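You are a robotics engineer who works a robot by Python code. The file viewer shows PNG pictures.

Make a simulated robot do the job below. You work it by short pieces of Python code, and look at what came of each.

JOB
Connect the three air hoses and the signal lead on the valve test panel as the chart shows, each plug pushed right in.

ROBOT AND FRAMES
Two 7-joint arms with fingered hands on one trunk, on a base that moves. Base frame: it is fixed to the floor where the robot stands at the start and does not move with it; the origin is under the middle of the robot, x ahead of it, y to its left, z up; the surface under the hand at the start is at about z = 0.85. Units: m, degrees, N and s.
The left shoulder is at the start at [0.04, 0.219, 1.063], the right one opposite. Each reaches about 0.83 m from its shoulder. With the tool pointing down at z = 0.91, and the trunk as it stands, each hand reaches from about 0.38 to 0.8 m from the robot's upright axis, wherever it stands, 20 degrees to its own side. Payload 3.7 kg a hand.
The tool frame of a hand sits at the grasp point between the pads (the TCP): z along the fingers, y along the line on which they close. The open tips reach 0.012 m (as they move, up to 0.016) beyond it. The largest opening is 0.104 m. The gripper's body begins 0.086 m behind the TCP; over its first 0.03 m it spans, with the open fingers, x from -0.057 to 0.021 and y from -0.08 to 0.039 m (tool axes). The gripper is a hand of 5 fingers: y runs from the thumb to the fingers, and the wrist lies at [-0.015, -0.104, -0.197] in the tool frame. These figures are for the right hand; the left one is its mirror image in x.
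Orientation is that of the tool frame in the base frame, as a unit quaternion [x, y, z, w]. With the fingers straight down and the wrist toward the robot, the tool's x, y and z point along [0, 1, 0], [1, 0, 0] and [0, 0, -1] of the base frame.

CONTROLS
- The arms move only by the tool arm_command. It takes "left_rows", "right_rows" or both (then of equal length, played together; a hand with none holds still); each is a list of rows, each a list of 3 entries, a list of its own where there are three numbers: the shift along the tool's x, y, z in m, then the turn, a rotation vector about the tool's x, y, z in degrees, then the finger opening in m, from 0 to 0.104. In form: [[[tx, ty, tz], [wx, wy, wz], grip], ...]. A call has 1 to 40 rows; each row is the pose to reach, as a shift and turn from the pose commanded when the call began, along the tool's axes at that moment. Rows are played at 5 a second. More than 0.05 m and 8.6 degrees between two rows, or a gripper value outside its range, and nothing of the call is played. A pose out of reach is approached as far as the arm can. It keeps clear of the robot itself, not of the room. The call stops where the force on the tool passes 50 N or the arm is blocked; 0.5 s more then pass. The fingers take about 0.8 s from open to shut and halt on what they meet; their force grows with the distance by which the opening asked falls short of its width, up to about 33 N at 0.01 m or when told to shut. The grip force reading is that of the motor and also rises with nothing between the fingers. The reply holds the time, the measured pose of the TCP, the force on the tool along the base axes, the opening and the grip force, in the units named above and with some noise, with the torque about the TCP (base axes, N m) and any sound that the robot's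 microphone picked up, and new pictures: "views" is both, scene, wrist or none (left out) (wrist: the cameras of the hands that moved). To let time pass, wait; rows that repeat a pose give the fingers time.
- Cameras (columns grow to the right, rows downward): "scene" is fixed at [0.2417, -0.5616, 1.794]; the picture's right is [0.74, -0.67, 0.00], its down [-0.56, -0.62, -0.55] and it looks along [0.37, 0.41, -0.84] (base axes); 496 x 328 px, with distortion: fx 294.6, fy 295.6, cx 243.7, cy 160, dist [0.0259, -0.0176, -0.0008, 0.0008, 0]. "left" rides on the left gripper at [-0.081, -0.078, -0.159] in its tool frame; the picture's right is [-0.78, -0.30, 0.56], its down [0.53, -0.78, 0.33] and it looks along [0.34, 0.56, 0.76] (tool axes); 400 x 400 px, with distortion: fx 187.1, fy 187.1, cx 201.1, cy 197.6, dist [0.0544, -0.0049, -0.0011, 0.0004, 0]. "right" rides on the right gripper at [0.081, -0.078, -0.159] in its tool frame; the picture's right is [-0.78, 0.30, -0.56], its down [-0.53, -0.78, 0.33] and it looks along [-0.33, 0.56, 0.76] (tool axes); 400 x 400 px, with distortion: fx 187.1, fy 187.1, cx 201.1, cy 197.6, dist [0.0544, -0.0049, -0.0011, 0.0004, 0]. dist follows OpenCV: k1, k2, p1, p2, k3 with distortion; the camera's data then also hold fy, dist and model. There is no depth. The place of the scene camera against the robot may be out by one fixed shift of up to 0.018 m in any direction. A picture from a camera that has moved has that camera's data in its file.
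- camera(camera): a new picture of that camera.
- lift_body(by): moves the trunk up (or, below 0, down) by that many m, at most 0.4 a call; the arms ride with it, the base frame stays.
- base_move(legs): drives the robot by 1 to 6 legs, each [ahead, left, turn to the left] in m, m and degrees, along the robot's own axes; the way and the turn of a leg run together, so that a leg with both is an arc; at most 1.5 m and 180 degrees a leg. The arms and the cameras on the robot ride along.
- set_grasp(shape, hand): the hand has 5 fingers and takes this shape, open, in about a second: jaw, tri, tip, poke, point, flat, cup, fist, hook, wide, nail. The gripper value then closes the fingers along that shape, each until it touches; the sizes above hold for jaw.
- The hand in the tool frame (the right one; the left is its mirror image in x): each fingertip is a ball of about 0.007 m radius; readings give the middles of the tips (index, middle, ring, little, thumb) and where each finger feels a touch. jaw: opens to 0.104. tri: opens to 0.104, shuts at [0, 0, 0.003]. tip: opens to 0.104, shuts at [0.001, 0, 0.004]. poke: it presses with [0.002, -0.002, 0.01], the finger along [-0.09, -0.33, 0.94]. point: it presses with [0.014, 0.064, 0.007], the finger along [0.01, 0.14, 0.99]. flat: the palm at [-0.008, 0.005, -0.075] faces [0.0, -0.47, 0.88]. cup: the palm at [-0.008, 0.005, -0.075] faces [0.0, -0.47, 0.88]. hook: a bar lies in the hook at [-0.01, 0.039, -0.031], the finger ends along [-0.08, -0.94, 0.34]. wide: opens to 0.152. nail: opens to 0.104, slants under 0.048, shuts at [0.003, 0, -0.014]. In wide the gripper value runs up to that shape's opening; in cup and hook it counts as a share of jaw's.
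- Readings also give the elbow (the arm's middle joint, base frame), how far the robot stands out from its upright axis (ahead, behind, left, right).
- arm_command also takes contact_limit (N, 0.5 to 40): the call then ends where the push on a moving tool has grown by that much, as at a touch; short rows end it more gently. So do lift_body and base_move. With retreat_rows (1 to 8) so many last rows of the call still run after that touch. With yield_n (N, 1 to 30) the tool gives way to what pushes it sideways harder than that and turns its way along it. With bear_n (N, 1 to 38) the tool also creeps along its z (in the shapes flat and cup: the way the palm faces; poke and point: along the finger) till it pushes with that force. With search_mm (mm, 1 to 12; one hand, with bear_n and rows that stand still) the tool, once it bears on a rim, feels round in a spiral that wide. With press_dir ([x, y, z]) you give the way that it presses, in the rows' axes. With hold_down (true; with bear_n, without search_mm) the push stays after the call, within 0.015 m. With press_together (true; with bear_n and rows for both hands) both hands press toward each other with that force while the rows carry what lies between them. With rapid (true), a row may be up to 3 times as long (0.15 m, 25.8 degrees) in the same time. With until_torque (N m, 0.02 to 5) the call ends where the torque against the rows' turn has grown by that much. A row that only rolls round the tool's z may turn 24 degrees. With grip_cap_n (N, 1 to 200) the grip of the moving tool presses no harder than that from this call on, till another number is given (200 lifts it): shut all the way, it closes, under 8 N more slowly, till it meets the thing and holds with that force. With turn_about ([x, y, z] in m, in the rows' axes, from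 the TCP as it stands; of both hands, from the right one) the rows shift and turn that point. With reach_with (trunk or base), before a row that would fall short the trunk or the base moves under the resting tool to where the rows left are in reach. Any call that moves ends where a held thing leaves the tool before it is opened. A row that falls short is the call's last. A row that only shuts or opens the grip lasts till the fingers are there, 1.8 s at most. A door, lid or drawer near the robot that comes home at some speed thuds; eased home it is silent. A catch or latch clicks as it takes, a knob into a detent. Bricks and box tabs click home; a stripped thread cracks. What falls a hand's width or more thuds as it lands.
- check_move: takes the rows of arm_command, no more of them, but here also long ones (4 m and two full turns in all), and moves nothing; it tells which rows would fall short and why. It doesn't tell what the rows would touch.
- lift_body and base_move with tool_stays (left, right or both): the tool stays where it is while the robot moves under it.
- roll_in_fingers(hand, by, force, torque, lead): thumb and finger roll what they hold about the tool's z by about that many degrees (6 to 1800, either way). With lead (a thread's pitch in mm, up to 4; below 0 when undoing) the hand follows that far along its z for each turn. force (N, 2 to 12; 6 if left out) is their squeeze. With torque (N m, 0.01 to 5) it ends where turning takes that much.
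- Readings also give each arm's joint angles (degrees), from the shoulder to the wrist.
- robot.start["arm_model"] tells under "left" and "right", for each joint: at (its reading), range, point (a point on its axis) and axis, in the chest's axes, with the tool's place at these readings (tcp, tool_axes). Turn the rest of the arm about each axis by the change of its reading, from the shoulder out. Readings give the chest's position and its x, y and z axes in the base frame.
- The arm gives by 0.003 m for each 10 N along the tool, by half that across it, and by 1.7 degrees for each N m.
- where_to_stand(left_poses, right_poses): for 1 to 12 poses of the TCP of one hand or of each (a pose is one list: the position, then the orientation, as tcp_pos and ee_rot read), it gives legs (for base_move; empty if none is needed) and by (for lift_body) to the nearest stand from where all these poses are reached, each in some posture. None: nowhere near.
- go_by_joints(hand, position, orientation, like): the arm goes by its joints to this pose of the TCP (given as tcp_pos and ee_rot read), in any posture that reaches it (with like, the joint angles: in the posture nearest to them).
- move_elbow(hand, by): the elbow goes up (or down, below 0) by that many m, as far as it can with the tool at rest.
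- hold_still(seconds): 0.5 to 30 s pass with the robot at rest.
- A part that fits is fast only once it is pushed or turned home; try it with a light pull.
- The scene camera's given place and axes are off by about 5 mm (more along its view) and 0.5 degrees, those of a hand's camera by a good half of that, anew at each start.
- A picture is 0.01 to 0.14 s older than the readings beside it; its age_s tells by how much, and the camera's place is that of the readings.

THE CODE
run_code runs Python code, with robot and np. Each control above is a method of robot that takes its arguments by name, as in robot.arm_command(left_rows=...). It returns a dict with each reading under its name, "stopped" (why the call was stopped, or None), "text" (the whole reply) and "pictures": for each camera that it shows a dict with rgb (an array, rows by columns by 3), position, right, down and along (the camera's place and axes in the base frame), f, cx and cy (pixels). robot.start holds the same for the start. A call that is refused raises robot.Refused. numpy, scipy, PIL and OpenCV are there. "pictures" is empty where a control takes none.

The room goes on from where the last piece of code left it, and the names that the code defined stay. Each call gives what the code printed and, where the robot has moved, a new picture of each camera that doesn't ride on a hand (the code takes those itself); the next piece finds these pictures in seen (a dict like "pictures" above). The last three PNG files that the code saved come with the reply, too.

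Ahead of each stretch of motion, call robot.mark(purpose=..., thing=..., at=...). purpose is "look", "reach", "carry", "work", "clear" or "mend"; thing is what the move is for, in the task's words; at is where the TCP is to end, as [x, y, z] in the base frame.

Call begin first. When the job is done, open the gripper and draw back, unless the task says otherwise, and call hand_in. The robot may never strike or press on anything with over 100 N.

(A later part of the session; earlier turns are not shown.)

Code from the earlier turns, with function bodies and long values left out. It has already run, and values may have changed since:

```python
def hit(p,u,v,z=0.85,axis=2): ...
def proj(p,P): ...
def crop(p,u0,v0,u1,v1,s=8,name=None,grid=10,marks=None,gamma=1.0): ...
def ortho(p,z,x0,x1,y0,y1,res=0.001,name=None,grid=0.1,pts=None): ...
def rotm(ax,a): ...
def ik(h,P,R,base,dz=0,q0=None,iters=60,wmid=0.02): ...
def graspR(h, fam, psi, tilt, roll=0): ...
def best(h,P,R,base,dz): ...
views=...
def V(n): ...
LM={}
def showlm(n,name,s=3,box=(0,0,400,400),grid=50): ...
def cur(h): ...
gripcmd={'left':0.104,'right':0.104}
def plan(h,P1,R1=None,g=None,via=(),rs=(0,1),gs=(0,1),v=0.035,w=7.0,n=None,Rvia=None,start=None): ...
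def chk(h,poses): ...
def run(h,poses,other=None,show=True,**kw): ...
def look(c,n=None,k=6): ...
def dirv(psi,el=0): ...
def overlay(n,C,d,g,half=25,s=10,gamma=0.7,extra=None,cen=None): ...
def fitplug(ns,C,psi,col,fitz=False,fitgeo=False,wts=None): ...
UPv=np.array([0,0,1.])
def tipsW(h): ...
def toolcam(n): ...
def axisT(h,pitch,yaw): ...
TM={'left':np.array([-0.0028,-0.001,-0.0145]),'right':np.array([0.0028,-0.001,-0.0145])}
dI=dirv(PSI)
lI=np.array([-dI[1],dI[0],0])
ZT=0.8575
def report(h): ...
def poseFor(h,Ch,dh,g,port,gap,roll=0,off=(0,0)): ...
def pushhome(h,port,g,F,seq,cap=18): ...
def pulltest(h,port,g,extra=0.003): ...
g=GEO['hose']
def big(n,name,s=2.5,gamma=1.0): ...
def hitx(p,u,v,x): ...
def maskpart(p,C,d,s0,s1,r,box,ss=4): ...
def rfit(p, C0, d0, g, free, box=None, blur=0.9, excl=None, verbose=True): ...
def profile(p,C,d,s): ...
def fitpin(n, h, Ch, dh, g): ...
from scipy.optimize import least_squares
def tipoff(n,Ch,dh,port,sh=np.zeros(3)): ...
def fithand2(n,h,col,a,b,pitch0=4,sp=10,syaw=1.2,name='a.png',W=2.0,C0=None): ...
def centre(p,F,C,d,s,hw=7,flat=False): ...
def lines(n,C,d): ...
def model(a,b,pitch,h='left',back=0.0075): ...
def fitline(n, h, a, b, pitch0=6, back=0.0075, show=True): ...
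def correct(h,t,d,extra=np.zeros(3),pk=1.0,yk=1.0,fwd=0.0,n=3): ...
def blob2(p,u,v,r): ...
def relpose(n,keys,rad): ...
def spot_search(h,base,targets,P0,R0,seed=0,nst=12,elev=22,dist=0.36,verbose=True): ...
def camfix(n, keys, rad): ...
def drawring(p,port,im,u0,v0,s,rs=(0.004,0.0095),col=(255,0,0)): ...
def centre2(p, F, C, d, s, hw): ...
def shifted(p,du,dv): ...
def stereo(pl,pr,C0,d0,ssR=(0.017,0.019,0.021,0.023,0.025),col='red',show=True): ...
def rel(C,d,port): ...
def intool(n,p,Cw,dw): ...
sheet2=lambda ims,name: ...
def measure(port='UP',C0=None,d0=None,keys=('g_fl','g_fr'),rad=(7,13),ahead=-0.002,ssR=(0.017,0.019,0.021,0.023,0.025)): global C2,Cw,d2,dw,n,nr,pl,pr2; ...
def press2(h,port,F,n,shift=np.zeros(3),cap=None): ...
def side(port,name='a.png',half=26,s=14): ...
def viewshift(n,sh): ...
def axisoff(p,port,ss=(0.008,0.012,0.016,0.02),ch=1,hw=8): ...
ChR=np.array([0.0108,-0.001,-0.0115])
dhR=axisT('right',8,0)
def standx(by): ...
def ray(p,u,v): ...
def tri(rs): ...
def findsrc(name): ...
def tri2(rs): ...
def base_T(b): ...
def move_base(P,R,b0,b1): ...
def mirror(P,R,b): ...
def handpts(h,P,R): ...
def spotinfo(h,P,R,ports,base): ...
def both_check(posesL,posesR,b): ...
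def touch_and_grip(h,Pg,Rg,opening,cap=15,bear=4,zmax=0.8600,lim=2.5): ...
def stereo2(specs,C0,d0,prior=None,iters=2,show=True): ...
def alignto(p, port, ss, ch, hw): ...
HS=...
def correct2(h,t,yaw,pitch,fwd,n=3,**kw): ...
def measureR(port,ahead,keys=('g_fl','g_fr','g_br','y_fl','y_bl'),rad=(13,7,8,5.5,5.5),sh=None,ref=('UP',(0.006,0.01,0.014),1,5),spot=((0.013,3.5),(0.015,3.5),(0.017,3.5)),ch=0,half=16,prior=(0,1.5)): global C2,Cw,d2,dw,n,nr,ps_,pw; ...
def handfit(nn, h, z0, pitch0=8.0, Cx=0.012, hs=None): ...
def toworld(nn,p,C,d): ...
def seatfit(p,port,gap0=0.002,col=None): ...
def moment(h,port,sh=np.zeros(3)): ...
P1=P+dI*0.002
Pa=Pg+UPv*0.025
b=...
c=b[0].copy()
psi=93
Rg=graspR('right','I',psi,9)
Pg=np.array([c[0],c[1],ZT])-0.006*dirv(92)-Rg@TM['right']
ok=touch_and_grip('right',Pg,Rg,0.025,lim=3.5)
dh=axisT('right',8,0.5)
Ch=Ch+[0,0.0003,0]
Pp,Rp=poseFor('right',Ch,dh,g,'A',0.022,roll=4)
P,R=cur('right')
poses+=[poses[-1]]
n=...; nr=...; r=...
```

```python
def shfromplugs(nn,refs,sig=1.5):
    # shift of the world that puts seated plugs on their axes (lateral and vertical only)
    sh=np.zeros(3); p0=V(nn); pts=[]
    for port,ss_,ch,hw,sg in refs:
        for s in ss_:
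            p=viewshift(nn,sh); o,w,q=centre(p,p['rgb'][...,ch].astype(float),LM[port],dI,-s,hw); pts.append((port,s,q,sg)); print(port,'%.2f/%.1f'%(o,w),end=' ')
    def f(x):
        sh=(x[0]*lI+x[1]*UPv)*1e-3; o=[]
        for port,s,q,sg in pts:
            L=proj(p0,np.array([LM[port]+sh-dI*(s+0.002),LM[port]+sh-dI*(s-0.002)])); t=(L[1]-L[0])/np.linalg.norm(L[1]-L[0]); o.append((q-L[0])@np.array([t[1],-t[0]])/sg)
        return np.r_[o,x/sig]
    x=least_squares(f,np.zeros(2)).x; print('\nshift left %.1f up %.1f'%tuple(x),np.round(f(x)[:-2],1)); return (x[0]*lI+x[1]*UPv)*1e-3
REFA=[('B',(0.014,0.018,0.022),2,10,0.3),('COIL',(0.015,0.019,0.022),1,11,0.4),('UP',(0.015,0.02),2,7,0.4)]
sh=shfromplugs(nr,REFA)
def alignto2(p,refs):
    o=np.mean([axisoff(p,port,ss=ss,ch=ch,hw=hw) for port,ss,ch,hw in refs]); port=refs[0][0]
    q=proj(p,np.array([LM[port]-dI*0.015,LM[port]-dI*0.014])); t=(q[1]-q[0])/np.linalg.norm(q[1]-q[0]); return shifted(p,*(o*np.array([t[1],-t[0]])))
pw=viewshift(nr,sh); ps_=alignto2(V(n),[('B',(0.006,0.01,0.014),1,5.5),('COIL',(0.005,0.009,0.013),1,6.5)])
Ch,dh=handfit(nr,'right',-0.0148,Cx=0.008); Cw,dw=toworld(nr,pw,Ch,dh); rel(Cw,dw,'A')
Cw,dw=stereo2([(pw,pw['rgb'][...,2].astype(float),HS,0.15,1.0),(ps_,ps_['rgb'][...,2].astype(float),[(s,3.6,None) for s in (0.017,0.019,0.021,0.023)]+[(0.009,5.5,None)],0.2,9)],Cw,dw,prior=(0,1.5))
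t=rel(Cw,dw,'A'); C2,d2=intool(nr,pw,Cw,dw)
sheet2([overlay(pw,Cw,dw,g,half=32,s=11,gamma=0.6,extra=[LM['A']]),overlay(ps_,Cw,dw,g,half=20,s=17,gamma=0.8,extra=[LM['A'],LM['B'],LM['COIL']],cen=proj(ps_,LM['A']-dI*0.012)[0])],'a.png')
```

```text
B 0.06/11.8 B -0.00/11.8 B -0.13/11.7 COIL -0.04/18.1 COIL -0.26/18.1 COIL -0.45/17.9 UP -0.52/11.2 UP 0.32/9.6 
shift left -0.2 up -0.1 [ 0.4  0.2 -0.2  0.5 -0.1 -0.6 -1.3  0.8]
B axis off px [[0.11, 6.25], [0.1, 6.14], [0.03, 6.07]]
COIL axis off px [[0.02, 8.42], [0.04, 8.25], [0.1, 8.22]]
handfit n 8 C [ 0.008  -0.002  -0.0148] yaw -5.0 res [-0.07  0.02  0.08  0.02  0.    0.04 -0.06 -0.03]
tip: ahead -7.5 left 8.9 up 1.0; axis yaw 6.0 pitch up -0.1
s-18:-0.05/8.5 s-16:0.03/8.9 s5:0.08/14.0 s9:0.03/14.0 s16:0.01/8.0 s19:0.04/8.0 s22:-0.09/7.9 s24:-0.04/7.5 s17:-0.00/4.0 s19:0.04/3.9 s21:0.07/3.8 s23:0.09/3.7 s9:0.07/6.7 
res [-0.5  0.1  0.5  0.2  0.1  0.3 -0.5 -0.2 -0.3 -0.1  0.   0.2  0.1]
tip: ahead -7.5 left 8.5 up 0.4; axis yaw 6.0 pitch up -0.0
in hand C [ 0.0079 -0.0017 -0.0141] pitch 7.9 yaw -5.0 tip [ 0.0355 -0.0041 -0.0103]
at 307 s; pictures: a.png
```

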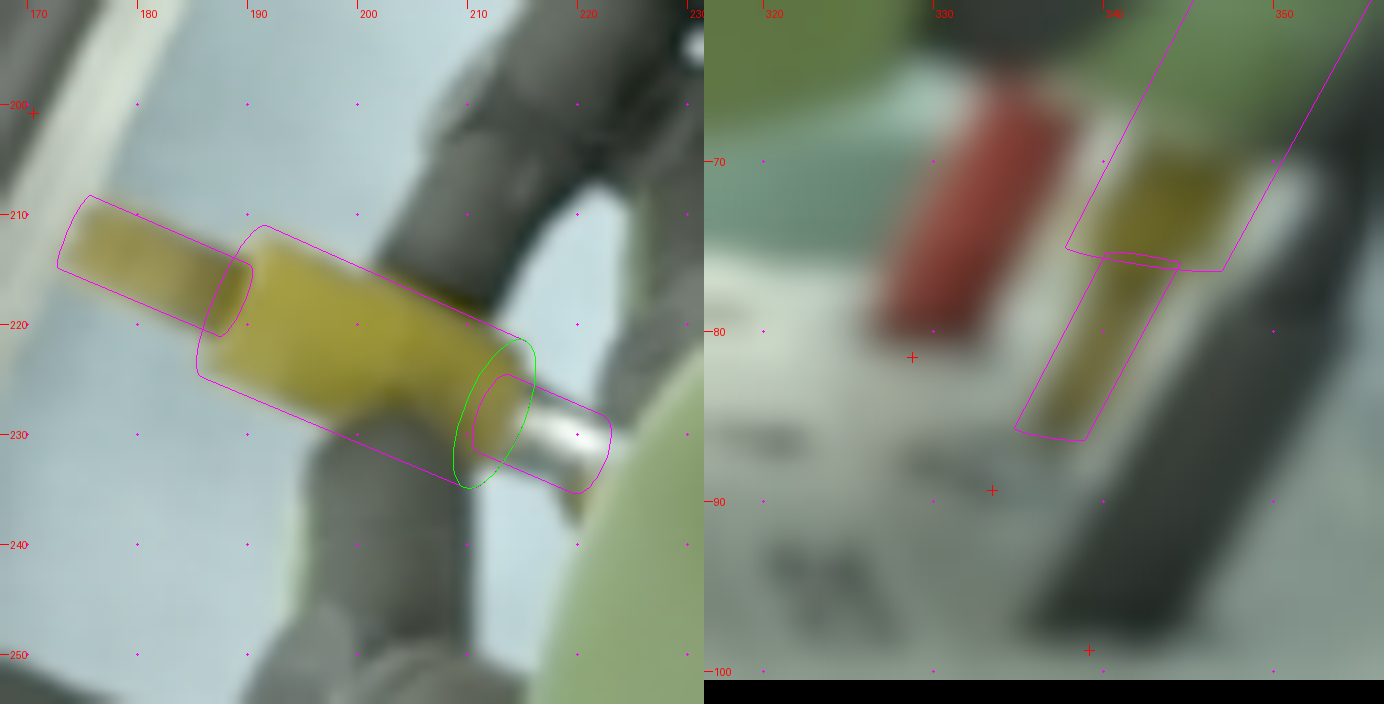

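```python
Ch,dh=C2,d2
correct2('right',0.0086*lI+0.0005*UPv,-3.5,0,0.0035,n=4)
def measureA():
    global n,nr,pw,ps_,Ch,dh,Cw,dw,sh
    nr=look('right'); n=look('left',k=12); sh=shfromplugs(nr,REFA[:2]); pw=viewshift(nr,sh); ps_=alignto2(V(n),[('B',(0.006,0.01,0.014),1,5.5),('COIL',(0.005,0.009,0.013),1,6.5)])
    Ch,dh=handfit(nr,'right',-0.0143,Cx=0.008); Cw,dw=toworld(nr,pw,Ch,dh); t0=rel(Cw,dw,'A')
    Cw,dw=stereo2([(pw,pw['rgb'][...,2].astype(float),HS,0.15,1.0),(ps_,ps_['rgb'][...,2].astype(float),[(s,3.6,None) for s in (0.017,0.019,0.021,0.023)],0.2,9)],Cw,dw,prior=(0,1.5))
    t=rel(Cw,dw,'A'); intool(nr,pw,Cw,dw)
    sheet2([overlay(pw,Cw,dw,g,half=32,s=11,gamma=0.6,extra=[LM['A']]),overlay(ps_,Cw,dw,g,half=20,s=17,gamma=0.8,extra=[LM['A'],LM['B'],LM['COIL']],cen=proj(ps_,LM['A']-dI*0.012)[0])],'a.png'); return t
t=measureA(); report('right')
```

```text
B -1.35/12.2 B -1.46/12.2 B -1.51/11.9 COIL -0.98/18.5 COIL -1.14/18.5 COIL -1.33/18.2 
shift left -0.4 up 1.8 [ 0.2 -0.2 -0.4  0.5  0.1 -0.4]
B axis off px [[0.05, 5.96], [0.07, 5.66], [0.22, 5.37]]
COIL axis off px [[0.05, 8.43], [0.1, 8.16], [0.04, 8.33]]
handfit n 7 C [ 0.008  -0.002  -0.0143] yaw -7.1 res [ 0.33  0.29 -0.36 -0.55 -0.73 -0.79  1.81]
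tip: ahead -1.3 left -0.9 up -0.8; axis yaw 4.1 pitch up -0.3
s-18:0.33/8.5 s-16:0.28/9.0 s5:-0.36/14.0 s9:-0.52/14.1 s16:-0.73/8.0 s19:-0.80/8.4 s22:1.14/6.1x s24:1.81/8.1 s17:-0.02/3.9 s19:0.04/3.8 s21:0.06/3.8 s23:0.07/4.0 
res [ 2.2  1.9 -2.4 -3.5 -4.9 -5.4 12.  -0.3  0.   0.1  0.2]
tip: ahead -1.3 left -1.0 up -1.1; axis yaw 4.2 pitch up -0.2
in hand C [ 0.008  -0.0019 -0.014 ] pitch 7.9 yaw -7.2 tip [ 0.0355 -0.0054 -0.0102]
right tcp [0.7216, 0.0001, 0.8846] F [-0.2 -0.6  0.2] w 0.0072 gf 15.4 touch [[0.0029, 0.005, -0.0134], None, None, None, [0.0026, -0.0077, -0.0148]] tips [0.004, 0.0085, -0.0138] [0.003, -0.0121, -0.0149] q [83.5, 7.6, -103.3, 58.7, 62.4, -104.2, 147.4] stop None []
at 308 s; pictures: scene, a.png
```

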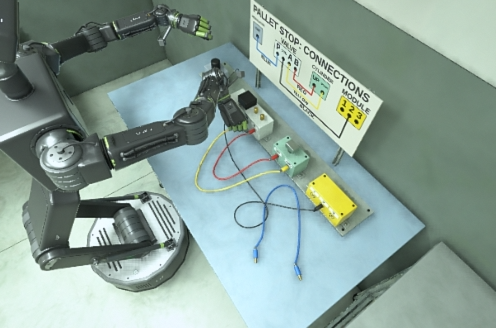

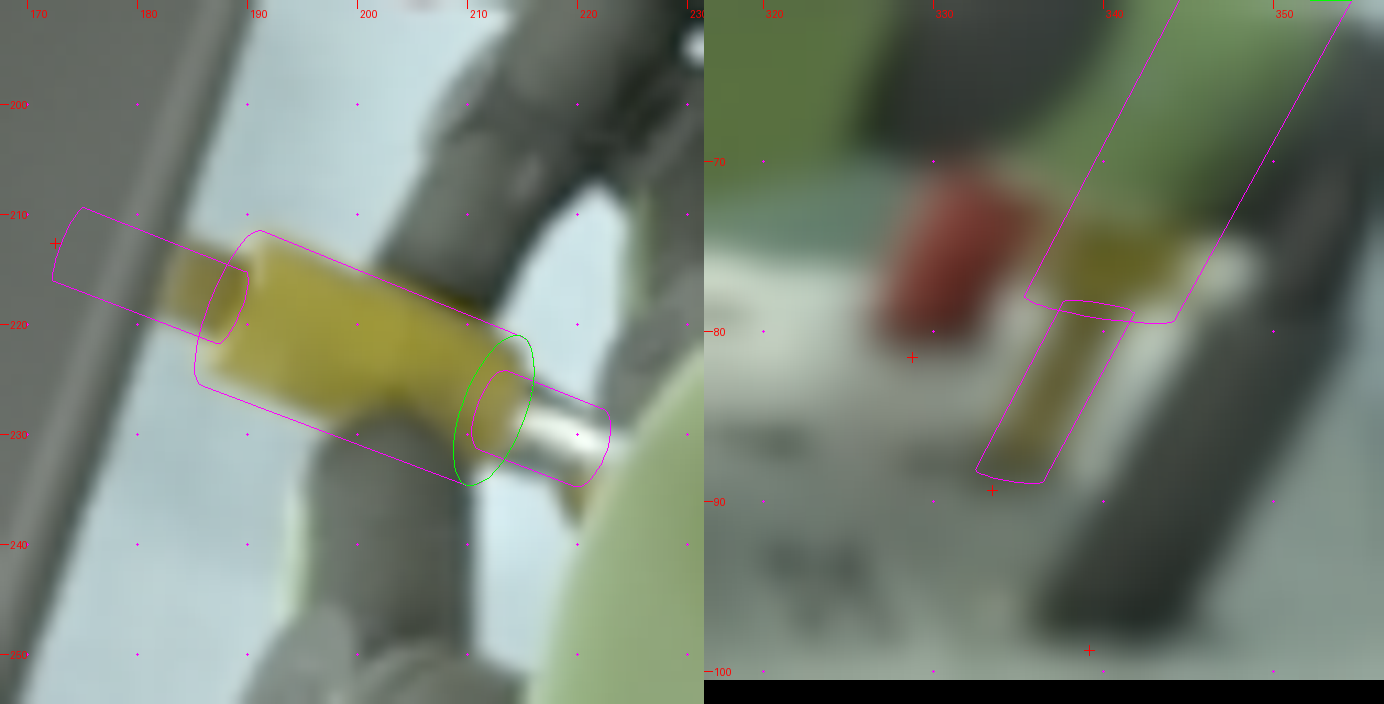

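```python
HSv=[(-0.018,6,8.3),(-0.016,6,8.3),(0.005,10.5,13.8),(0.009,10.5,13.8),(0.0155,7,8.0),(0.017,7,8.0)]
Ch,dh=handfit(nr,'right',-0.0143,Cx=0.008,hs=HSv); Cw,dw=toworld(nr,pw,Ch,dh); t0=rel(Cw,dw,'A')
Cw,dw=stereo2([(pw,pw['rgb'][...,2].astype(float),HSv,0.15,1.0),(ps_,ps_['rgb'][...,2].astype(float),[(s,3.6,None) for s in (0.017,0.019,0.021,0.023)],0.2,9)],Cw,dw,prior=(0,1.5))
t=rel(Cw,dw,'A'); C2,d2=intool(nr,pw,Cw,dw)
```

```text
handfit n 6 C [ 0.008  -0.0018 -0.0143] yaw -5.2 res [-0.01  0.01  0.01 -0.04 -0.02  0.05]
tip: ahead -1.3 left -2.1 up -0.7; axis yaw 2.2 pitch up -0.1
s-18:-0.01/8.6 s-16:0.01/9.0 s5:0.01/14.0 s9:-0.04/14.1 s16:-0.02/8.0 s17:0.05/8.0 s17:0.01/3.9 s19:0.07/3.8 s21:0.10/3.8 s23:0.13/4.0 
res [-0.   0.1  0.1 -0.3 -0.2  0.3 -0.3 -0.   0.1  0.3]
tip: ahead -1.3 left -2.4 up -1.3; axis yaw 2.2 pitch up -0.2
in hand C [ 0.0079 -0.0015 -0.0137] pitch 8.1 yaw -5.2 tip [ 0.0355 -0.004  -0.0098]
at 308 s; pictures: none, as the robot has not moved
```

```python
Ch,dh=C2,d2
correct2('right',-0.0022*lI-0.0011*UPv,0,0,0.0,n=2)
HS0=HS; HS=HSv
t=measureA(); report('right')
```

```text
B -1.36/12.0 B -1.49/11.9 B -1.54/11.7 COIL -1.09/18.4 COIL -1.34/18.0 COIL -1.42/17.9 
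shift left -0.5 up 1.7 [ 0.2 -0.2 -0.4  0.6 -0.1 -0.3]
B axis off px [[-0.02, 5.88], [0.09, 5.67], [0.89, 4.39]]
COIL axis off px [[0.06, 8.46], [0.08, 8.22], [0.02, 8.35]]
handfit n 6 C [ 0.008  -0.0018 -0.0143] yaw -5.3 res [-0.01  0.03  0.   -0.07 -0.01  0.06]
tip: ahead -1.1 left -0.2 up 0.6; axis yaw 2.5 pitch up -0.1
s-18:-0.01/8.6 s-16:0.03/9.1 s5:0.00/13.9 s9:-0.06/14.1 s16:-0.01/8.0 s17:0.06/7.9 s17:0.06/3.9 s19:0.07/3.9 s21:0.05/3.9 s23:0.09/4.1 
res [-0.1  0.2  0.  -0.4 -0.1  0.4 -0.   0.  -0.1  0.1]
tip: ahead -1.1 left -0.4 up 0.1; axis yaw 2.5 pitch up -0.1
in hand C [ 0.0079 -0.0016 -0.0138] pitch 8.0 yaw -5.3 tip [ 0.0356 -0.0042 -0.0099]
right tcp [0.722, 0.0014, 0.886] F [0.3 0.2 0.3] w 0.0072 gf 14.8 touch [[0.0032, 0.0047, -0.0143], None, None, None, [0.003, -0.0081, -0.0153]] tips [0.004, 0.0085, -0.0138] [0.003, -0.0121, -0.0149] q [83.5, 7.3, -103.2, 58.4, 62.4, -104.4, 147.3] stop None []
at 309 s; pictures: scene, a.png
```

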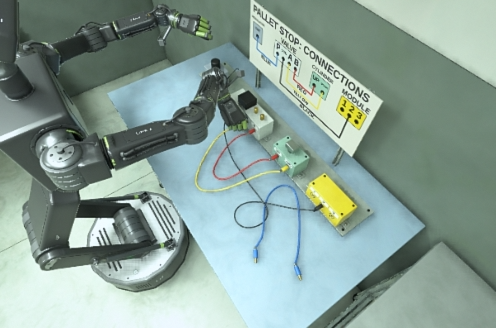

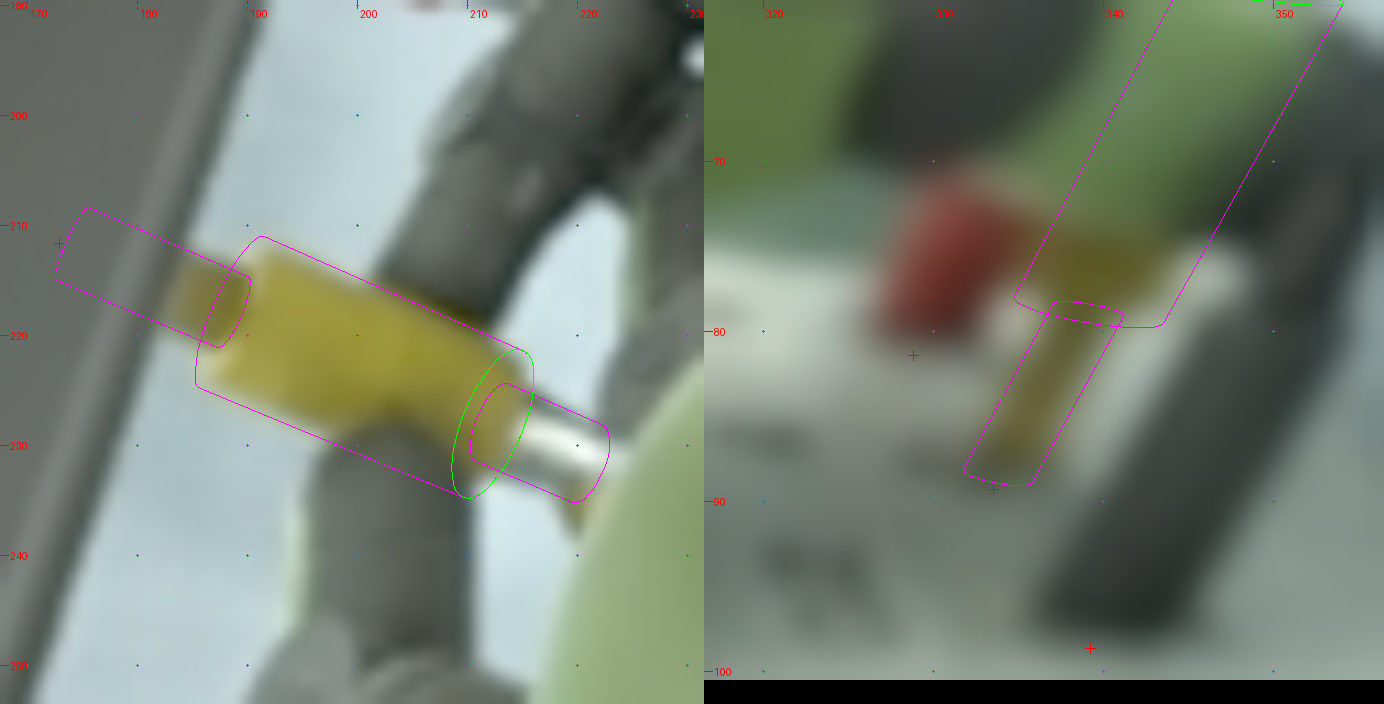

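```python
robot.mark(purpose='work',thing='yellow hose plug into valve A',at=[float(x) for x in poseFor('right',Ch,dh,g,'A',0)[0]])
s=press2('right','A',5,8,shift=lI*0.0003); moment('right','A',sh)
nr=look('right'); sh=shfromplugs(nr,REFA[:2]); pw=viewshift(nr,sh)
n=look('left',k=8); ps_=V(n)
sheet2([overlay(pw,LM['A']-dI*(0.013+0.010),dI,g,half=40,s=9,gamma=0.6,extra=[LM['A']]),crop(ps_,290,45,370,125,9,None,grid=10,gamma=0.8)],'a.png')
```

```text
press 5 : gap 10.2 mm, pin tip left 0.4 up 2.0 mean [-2.   0.1  0. ] T [-0.03, -0.06, 0.02]
right tcp [0.7281, 0.0012, 0.8861] F [-2.5 -0.2 -0.1] w 0.0072 gf 14.7 touch [[0.0025, 0.006, -0.0138], None, None, None, [0.0017, -0.0084, -0.0151]] tips [0.004, 0.0102, -0.0134] [0.003, -0.0121, -0.0149] q [83.4, 6.4, -103.2, 56.1, 62.1, -103.7, 146.0] stop None []
moment at the bore: pitch -0.030 (>0: raise) yaw 0.020 (<0: go left)
B -0.84/11.4 B -0.66/11.8 B -0.78/11.8 COIL -0.75/18.7 COIL -0.93/18.4 COIL -1.11/18.1 
shift left -0.5 up 0.6 [-0.3  0.3 -0.1  0.5  0.  -0.5]
at 311 s; pictures: scene, a.png
```

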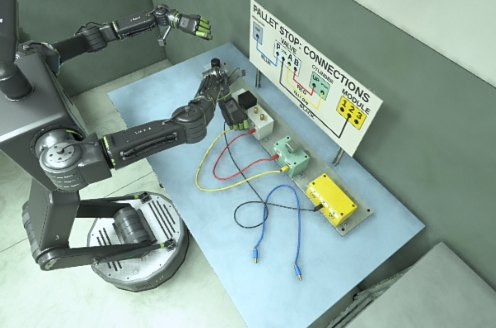

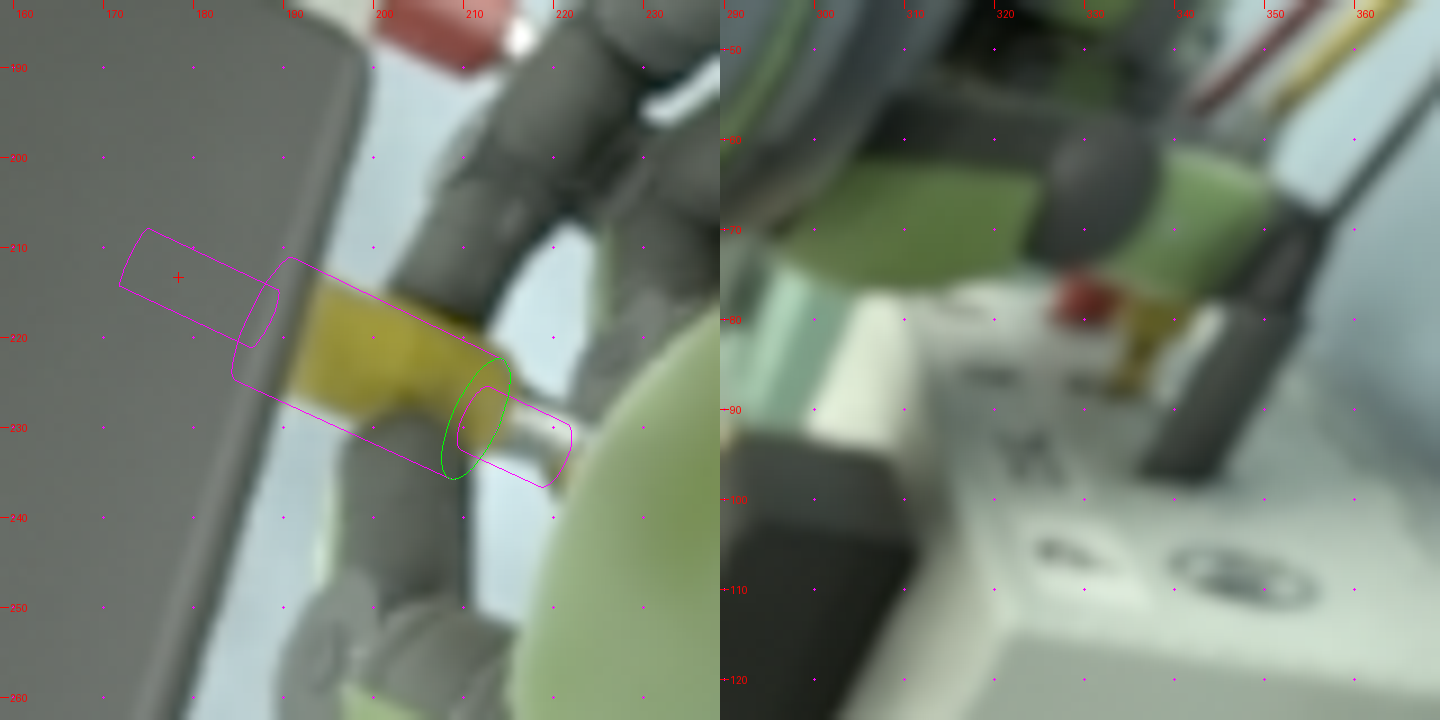

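```python
s=press2('right','A',11,9,shift=lI*0.0012+UPv*0.0002,cap=18); print(s); mp,my=moment('right','A',sh)
nr=look('right'); pw=viewshift(nr,sh)
n=look('left',k=8); ps_=V(n)
sheet2([overlay(pw,LM['A']-dI*(0.013),dI,g,half=40,s=9,gamma=0.6,extra=[LM['A']],cen=(200,230)),crop(ps_,290,45,370,125,9,None,grid=10,gamma=0.8)],'a.png')
```

```text
press 11 : gap 4.1 mm, pin tip left 3.3 up 2.3 mean [-5.5 -0.5 -0.1] T [0.0, -0.15, 0.05]
right tcp [0.7345, 0.0032, 0.8864] F [-9.5 -0.4  0.1] w 0.0068 gf 18.2 touch [[0.0024, 0.006, -0.0141], None, None, None, [0.0013, -0.0071, -0.0152]] tips [0.0039, 0.009, -0.0141] [0.001, -0.0123, -0.0153] q [83.1, 4.7, -103.2, 52.2, 61.8, -102.8, 143.9] stop None []
False
moment at the bore: pitch -0.018 (>0: raise) yaw 0.062 (<0: go left)
at 313 s; pictures: scene, a.png
```

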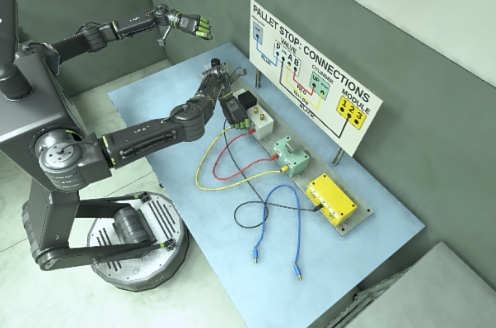

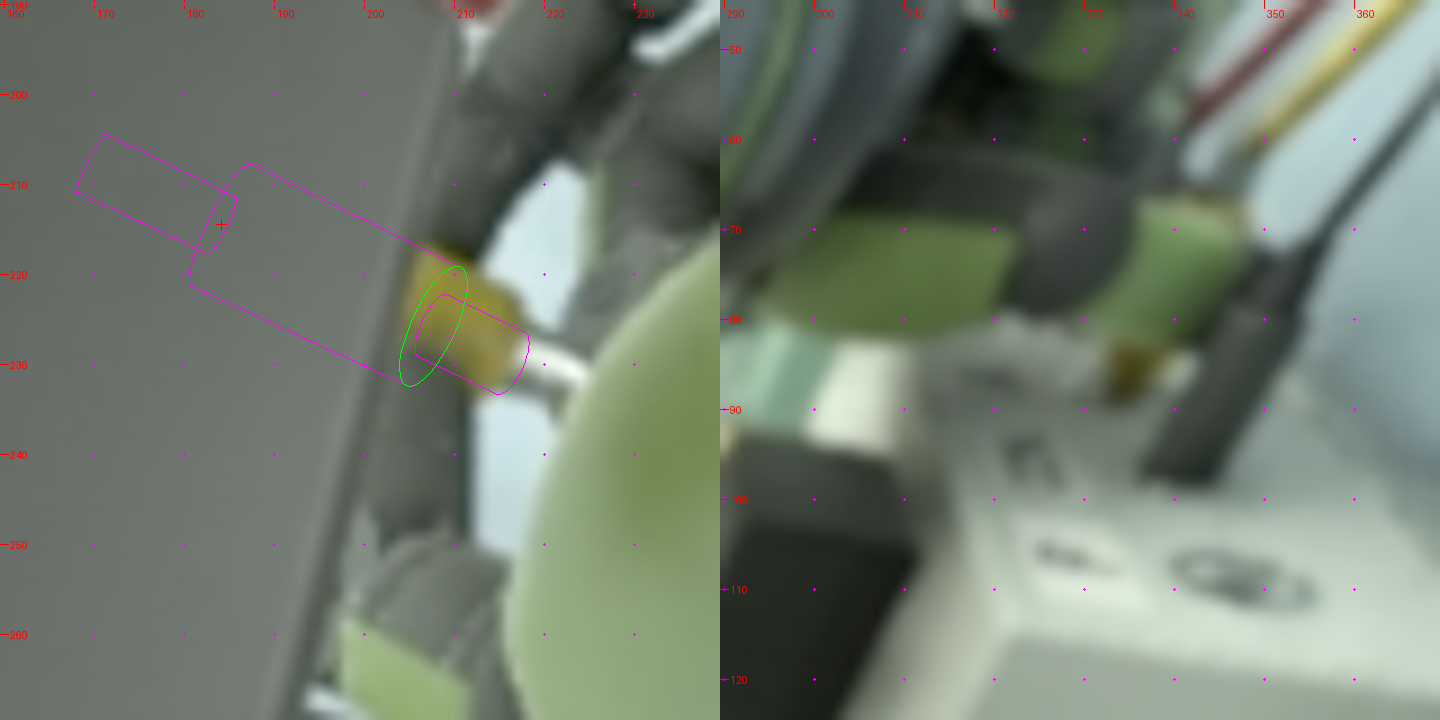

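```python
s=pushhome('right','A',g,16,[(0.1,0.2),(0.2,0.4),(0.3,0.4)]+[(0.3,0.4)]*5,cap=18); print(s); mp,my=moment('right','A',sh)
nr=look('right'); pw=viewshift(nr,sh)
n=look('left',k=8); ps_=V(n)
sheet2([overlay(pw,LM['A']-dI*(0.013),dI,g,half=40,s=9,gamma=0.6,extra=[LM['A']],cen=(200,230)),crop(ps_,290,45,370,125,9,None,grid=10,gamma=0.8)],'a.png')
```

```text
push 16 : gap -2.3 mm, pin tip left 2.6 up 1.6 mean [-11.3   0.1  -0.2] T [-0.06, -0.19, 0.01]
right tcp [0.7406, 0.0014, 0.886] F [-12.1  -0.2  -0.1] w 0.0068 gf 18.0 touch [[0.0034, 0.0064, -0.0138], None, None, None, [0.0002, -0.0077, -0.0153]] tips [0.0039, 0.009, -0.0141] [0.001, -0.0123, -0.0153] q [82.9, 3.7, -103.1, 49.4, 61.6, -101.9, 141.6] stop None ['heard: snap']
True
moment at the bore: pitch -0.031 (>0: raise) yaw 0.004 (<0: go left)
at 315 s; pictures: scene, a.png
```

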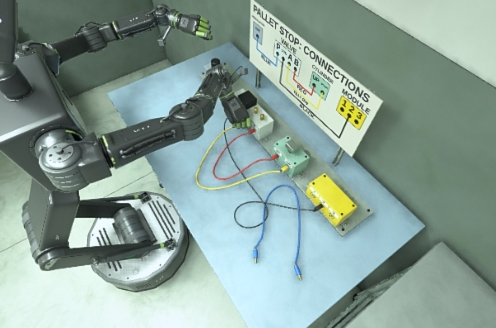

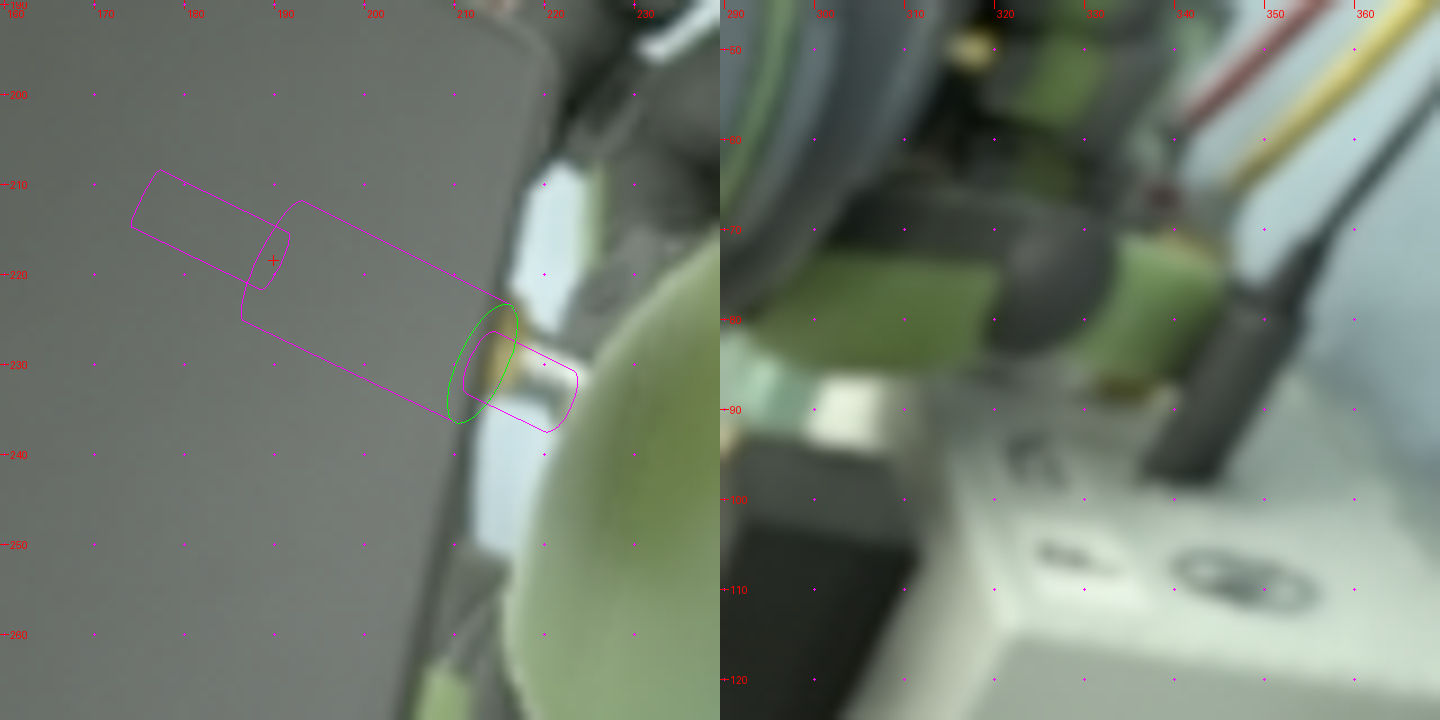

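```python
pulltest('right','A',g,extra=0.0025)
ns=look('scene',k=14); ortho(V(ns),0.855,0.28,0.78,-0.65,0.15,0.0007,'a.png',0.05)
names=list(views); print([(k,np.round(views[k][1]['position'],2).tolist()) for k in names if k[0]=='L'][-14:])
print([(k,np.round(views[k][1]['position'],2).tolist()) for k in names if k[0]=='R'][-32:])
```

```text
pull: moved back 3.6 mm F [ 5.7  1.5 -1. ] mean [ 5.6  1.1 -0.7]
right tcp [0.7371, 0.0024, 0.8871] F [ 5.7  1.5 -1. ] w 0.0064 gf 18.0 touch [[0.0036, 0.0063, -0.0144], None, None, None, [0.004, -0.0076, -0.0147]] tips [0.0039, 0.009, -0.0141] [0.0031, -0.0137, -0.0157] q [83.2, 5.2, -102.8, 53.0, 61.4, -102.9, 143.3] stop None []
[('L118', [0.76, -0.11, 1.01]), ('L119', [0.75, -0.13, 1.05]), ('L125', [0.77, -0.13, 1.06]), ('L126', [0.65, -0.0, 1.04]), ('L130', [0.71, 0.45, 1.04]), ('L138', [0.71, 0.45, 1.04]), ('L141', [0.71, 0.45, 1.04]), ('L143', [0.71, 0.45, 1.04]), ('L155', [0.71, 0.45, 1.04]), ('L157', [0.71, 0.45, 1.04]), ('L159', [0.71, 0.45, 1.04]), ('L161', [0.71, 0.45, 1.04]), ('L163', [0.71, 0.45, 1.04]), ('L165', [0.71, 0.45, 1.04])]
[('R111', [0.57, -0.5, 1.01]), ('R112', [0.58, -0.5, 1.01]), ('R116', [0.57, -0.5, 1.01]), ('R120', [0.57, -0.5, 1.01]), ('R121', [0.57, -0.5, 1.01]), ('R122', [0.57, -0.5, 1.01]), ('R123', [0.58, -0.5, 1.01]), ('R127', [0.44, -0.13, 1.12]), ('R129', [0.51, 0.32, 1.12]), ('R131', [0.51, 0.4, 1.03]), ('R132', [0.51, 0.4, 1.02]), ('R133', [0.51, 0.4, 1.02]), ('R134', [0.51, 0.4, 1.01]), ('R135', [0.56, 0.37, 1.03]), ('R136', [0.56, 0.38, 1.04]), ('R137', [0.74, -0.18, 1.06]), ('R140', [0.75, -0.17, 1.05]), ('R142', [0.75, -0.18, 1.05]), ('R144', [0.76, -0.18, 1.05]), ('R145', [0.77, -0.18, 1.05]), ('R146', [0.75, -0.18, 1.05]), ('R147', [0.76, -0.18, 1.05]), ('R148', [0.77, -0.18, 1.05]), ('R149',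 [0.77, -0.18, 1.05]), ('R151', [0.46, 0.28, 1.04]), ('R153', [0.46, 0.28, 1.04]), ('R154', [0.78, 0.09, 1.05]), ('R156', [0.8, 0.08, 1.05]), ('R158', [0.8, 0.08, 1.05]), ('R160', [0.8, 0.08, 1.05]), ('R162', [0.81, 0.08, 1.05]), ('R164', [0.81, 0.08, 1.05])]
at 316 s; pictures: scene, a.png
```

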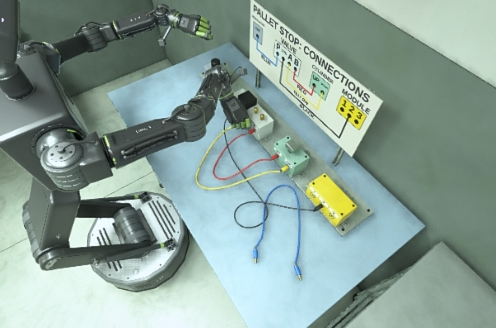

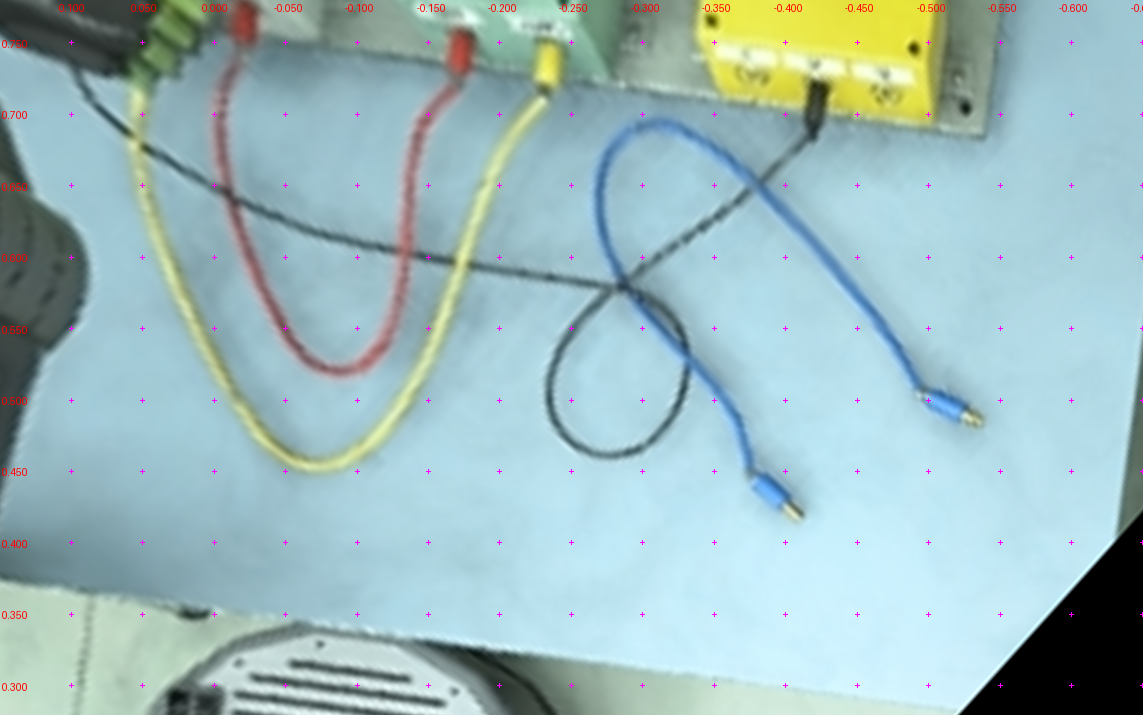

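```python
print('chart corner top-left',tri([(V('L126'),481/2,158/2),(V('L130'),753/3,172/3)]))
print('chart corner',tri([(V('L126'),614/2,62/2),(V('L130'),905/3,63/3)]))
print('chart corner',tri([(V('L126'),637/2,85/2),(V('L130'),921/3,83/3)]))
print('spool',tri([(V('R137'),928/3,197/3),(V('R154'),902/3,190/3)]), 'red box',tri([(V('R137'),918/3,35/3),(V('R154'),890/3,85/3)]))
for uv in [(700,185),(1035,432),(985,100)]: print('bench edge',hit(V('R137'),uv[0]/3,uv[1]/3,0.85))
print([k for k in views if k[0]=='R'][:20])
big('R137','a.png',2.5); 
k=[k for k in views if k[0]=='R' and abs(views[k][1]['position'][1]+0.5)<0.06 and views[k][1]['position'][2]>1.15][-1]; print(k); big(k,'b.png',2.5)
```

```text
chart corner top-left (array([ 0.7593, -1.0483,  1.1123]), [array([0.03, 0.02]), array([-0.02, -0.01])])
chart corner (array([ 0.5622, -1.3375,  0.8666]), [array([ 0.27, -0.31]), array([-0.2 ,  0.25])])
chart corner (array([ 0.6146, -0.9505,  0.8669]), [array([-0.19,  0.22]), array([ 0.13, -0.16])])
spool (array([ 0.3751, -0.9658,  0.8589]), [array([-0.12,  0.04]), array([ 0.09, -0.03])]) red box (array([ 0.3709, -1.3732,  0.8836]), [array([ 0., -0.]), array([-0.,  0.])])
bench edge [ 0.6544 -0.6962  0.85  ]
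bench edge [ 0.2678 -0.6586  0.85  ]
bench edge [ 0.1348 -1.579   0.85  ]
['R0', 'R2', 'R3', 'R22', 'R72', 'R74', 'R75', 'R76', 'R77', 'R78', 'R79', 'R80', 'R81', 'R83', 'R87', 'R96', 'R104', 'R107', 'R108', 'R109']
R96
at 316 s; pictures: a.png, b.png
```

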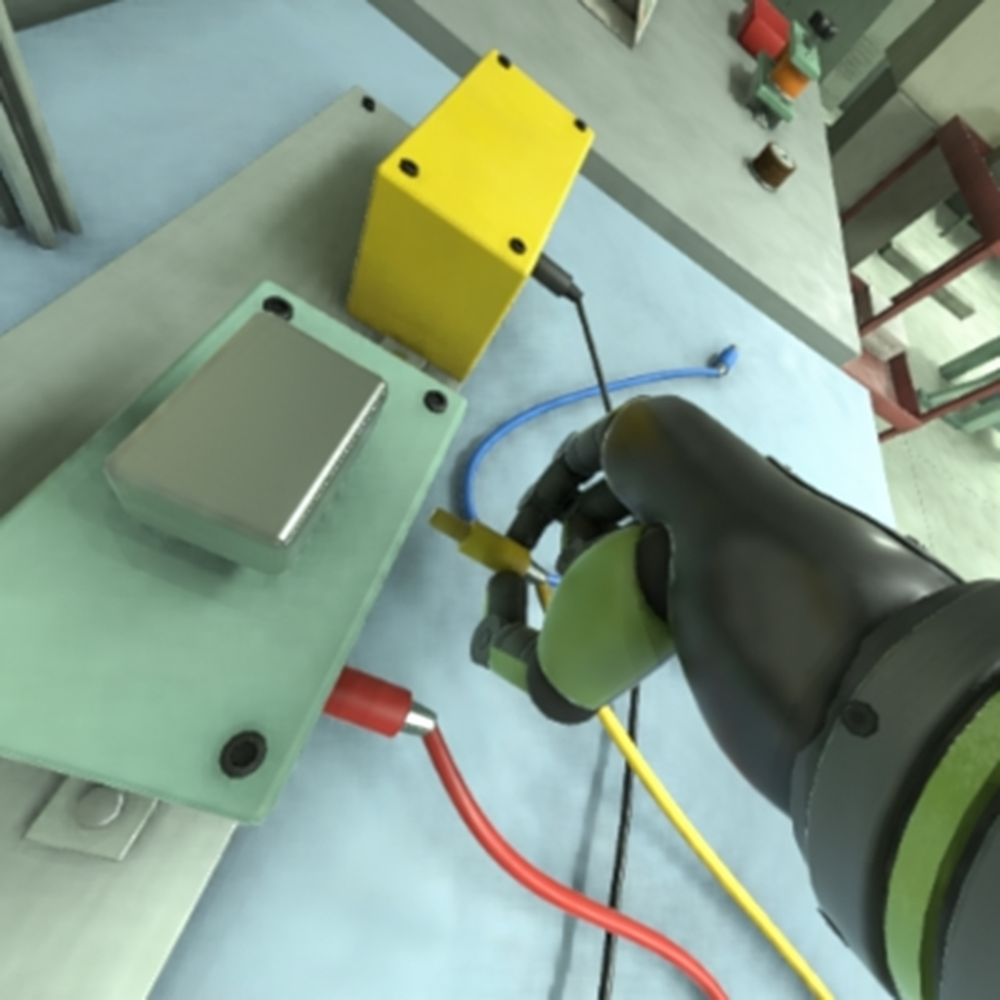

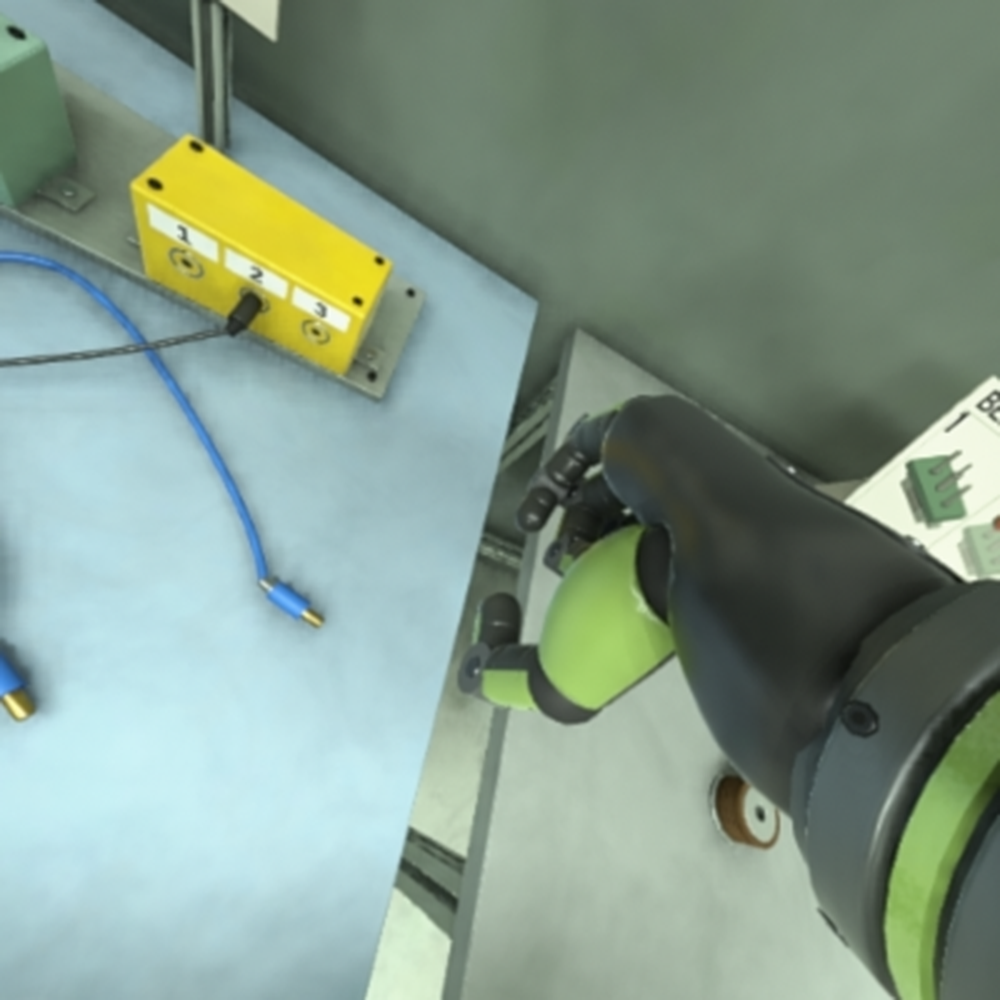

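```python
COL='blue'; HS=HS0
b=fitplug(['R96'],np.array([0.497,-0.512,0.857]),-113,'blue'); print(b[0],b[1],b[3]); b_=fitplug([ns],np.array([0.497,-0.512,0.857]),-113,'blue'); print(b_[0],b_[1])
cb=b[0].copy(); psb=b[1]
for by,th in [(-0.24,-7.9),(-0.27,-7.9),(-0.24,-15),(-0.2,-20)]:
    B_=(standx(by),by,th); Rg=graspR('left','I',psb,9); Pg=cb-Rg@TM['left']
    q,e,m,pts=best('left',Pg,Rg,B_,0.118); print(by,th,'pick',np.round(q),'e %.3f m %.0f'%(e,m),np.round(pts[3],2))
bB=(standx(-0.26),-0.26,-7.9)
Rg=graspR('left','I',psb,9); Pg=cb-Rg@TM['left']; q0,e,m,pts=best('left',Pg,Rg,bB,0.118); print(np.round(q0),e,m)
def Rup(psi,up,roll=0):
    d=dirv(psi); return rotm(np.cross(d,UPv),np.radians(up))@graspR('left','I',psi,9,roll)
for z in [1.3,1.38,1.45]:
  for xy in [(0.5,-0.4),(0.55,-0.25),(0.55,-0.1)]:
    s='z %.2f xy %s:'%(z,xy)
    for psi,up in [(-100,0),(-100,40),(-60,0),(-60,30),(-60,60),(-10,0),(-10,30),(-10,60)]:
        q,e,m,pts=ik('left',np.array([*xy,z]),Rup(psi,up),bB,0.118,q0); s+=' (%d,%d) %s'%(psi,up,'m%.0f'%m if e<0.002 else '--')
    print(s)
```

```text
[ 0.4965 -0.5122  0.857 ] -116.27418927597432 28.23604039406071
[ 0.496  -0.5123  0.857 ] -116.00177986442151
-0.24 -7.9 pick [ 60.  -9. -85.  78.  27. -72.  74.] e 0.000 m 14 [ 0.42 -0.13  1.03]
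-0.27 -7.9 pick [ 60.  -3. -84.  85.  27. -73.  74.] e 0.000 m 20 [ 0.42 -0.13  1.02]
-0.24 -15 pick [ 60.  -1. -83.  85.  26. -75.  78.] e 0.000 m 22 [ 0.45 -0.13  1.03]
-0.2 -20 pick [ 61.  -3. -83.  80.  26. -76.  81.] e 0.000 m 20 [ 0.46 -0.13  1.03]
[ 60.  -5. -84.  83.  27. -73.  74.] 3.584611492622194e-16 17.908793698772357
z 1.30 xy (0.5, -0.4): (-100,0) m25 (-100,40) m38 (-60,0) m11 (-60,30) m23 (-60,60) m5 (-10,0) -- (-10,30) m3 (-10,60) --
z 1.30 xy (0.55, -0.25): (-100,0) m24 (-100,40) m37 (-60,0) m13 (-60,30) m24 (-60,60) m12 (-10,0) -- (-10,30) m7 (-10,60) --
z 1.30 xy (0.55, -0.1): (-100,0) m20 (-100,40) m35 (-60,0) m10 (-60,30) m21 (-60,60) m10 (-10,0) m0 (-10,30) m5 (-10,60) m0
z 1.38 xy (0.5, -0.4): (-100,0) m19 (-100,40) m38 (-60,0) m3 (-60,30) m20 (-60,60) m14 (-10,0) -- (-10,30) -- (-10,60) --
z 1.38 xy (0.55, -0.25): (-100,0) m18 (-100,40) m35 (-60,0) m8 (-60,30) m21 (-60,60) m24 (-10,0) -- (-10,30) m4 (-10,60) --
z 1.38 xy (0.55, -0.1): (-100,0) m14 (-100,40) m28 (-60,0) m6 (-60,30) m17 (-60,60) m22 (-10,0) -- (-10,30) m1 (-10,60) m0
z 1.45 xy (0.5, -0.4): (-100,0) m11 (-100,40) m34 (-60,0) -- (-60,30) m16 (-60,60) m19 (-10,0) -- (-10,30) -- (-10,60) --
z 1.45 xy (0.55, -0.25): (-100,0) m12 (-100,40) m30 (-60,0) m2 (-60,30) m17 (-60,60) m25 (-10,0) -- (-10,30) -- (-10,60) --
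z 1.45 xy (0.55, -0.1): (-100,0) m8 (-100,40) m22 (-60,0) m2 (-60,30) m13 (-60,60) m29 (-10,0) -- (-10,30) m0 (-10,60) m0
at 316 s; pictures: none, as the robot has not moved
```

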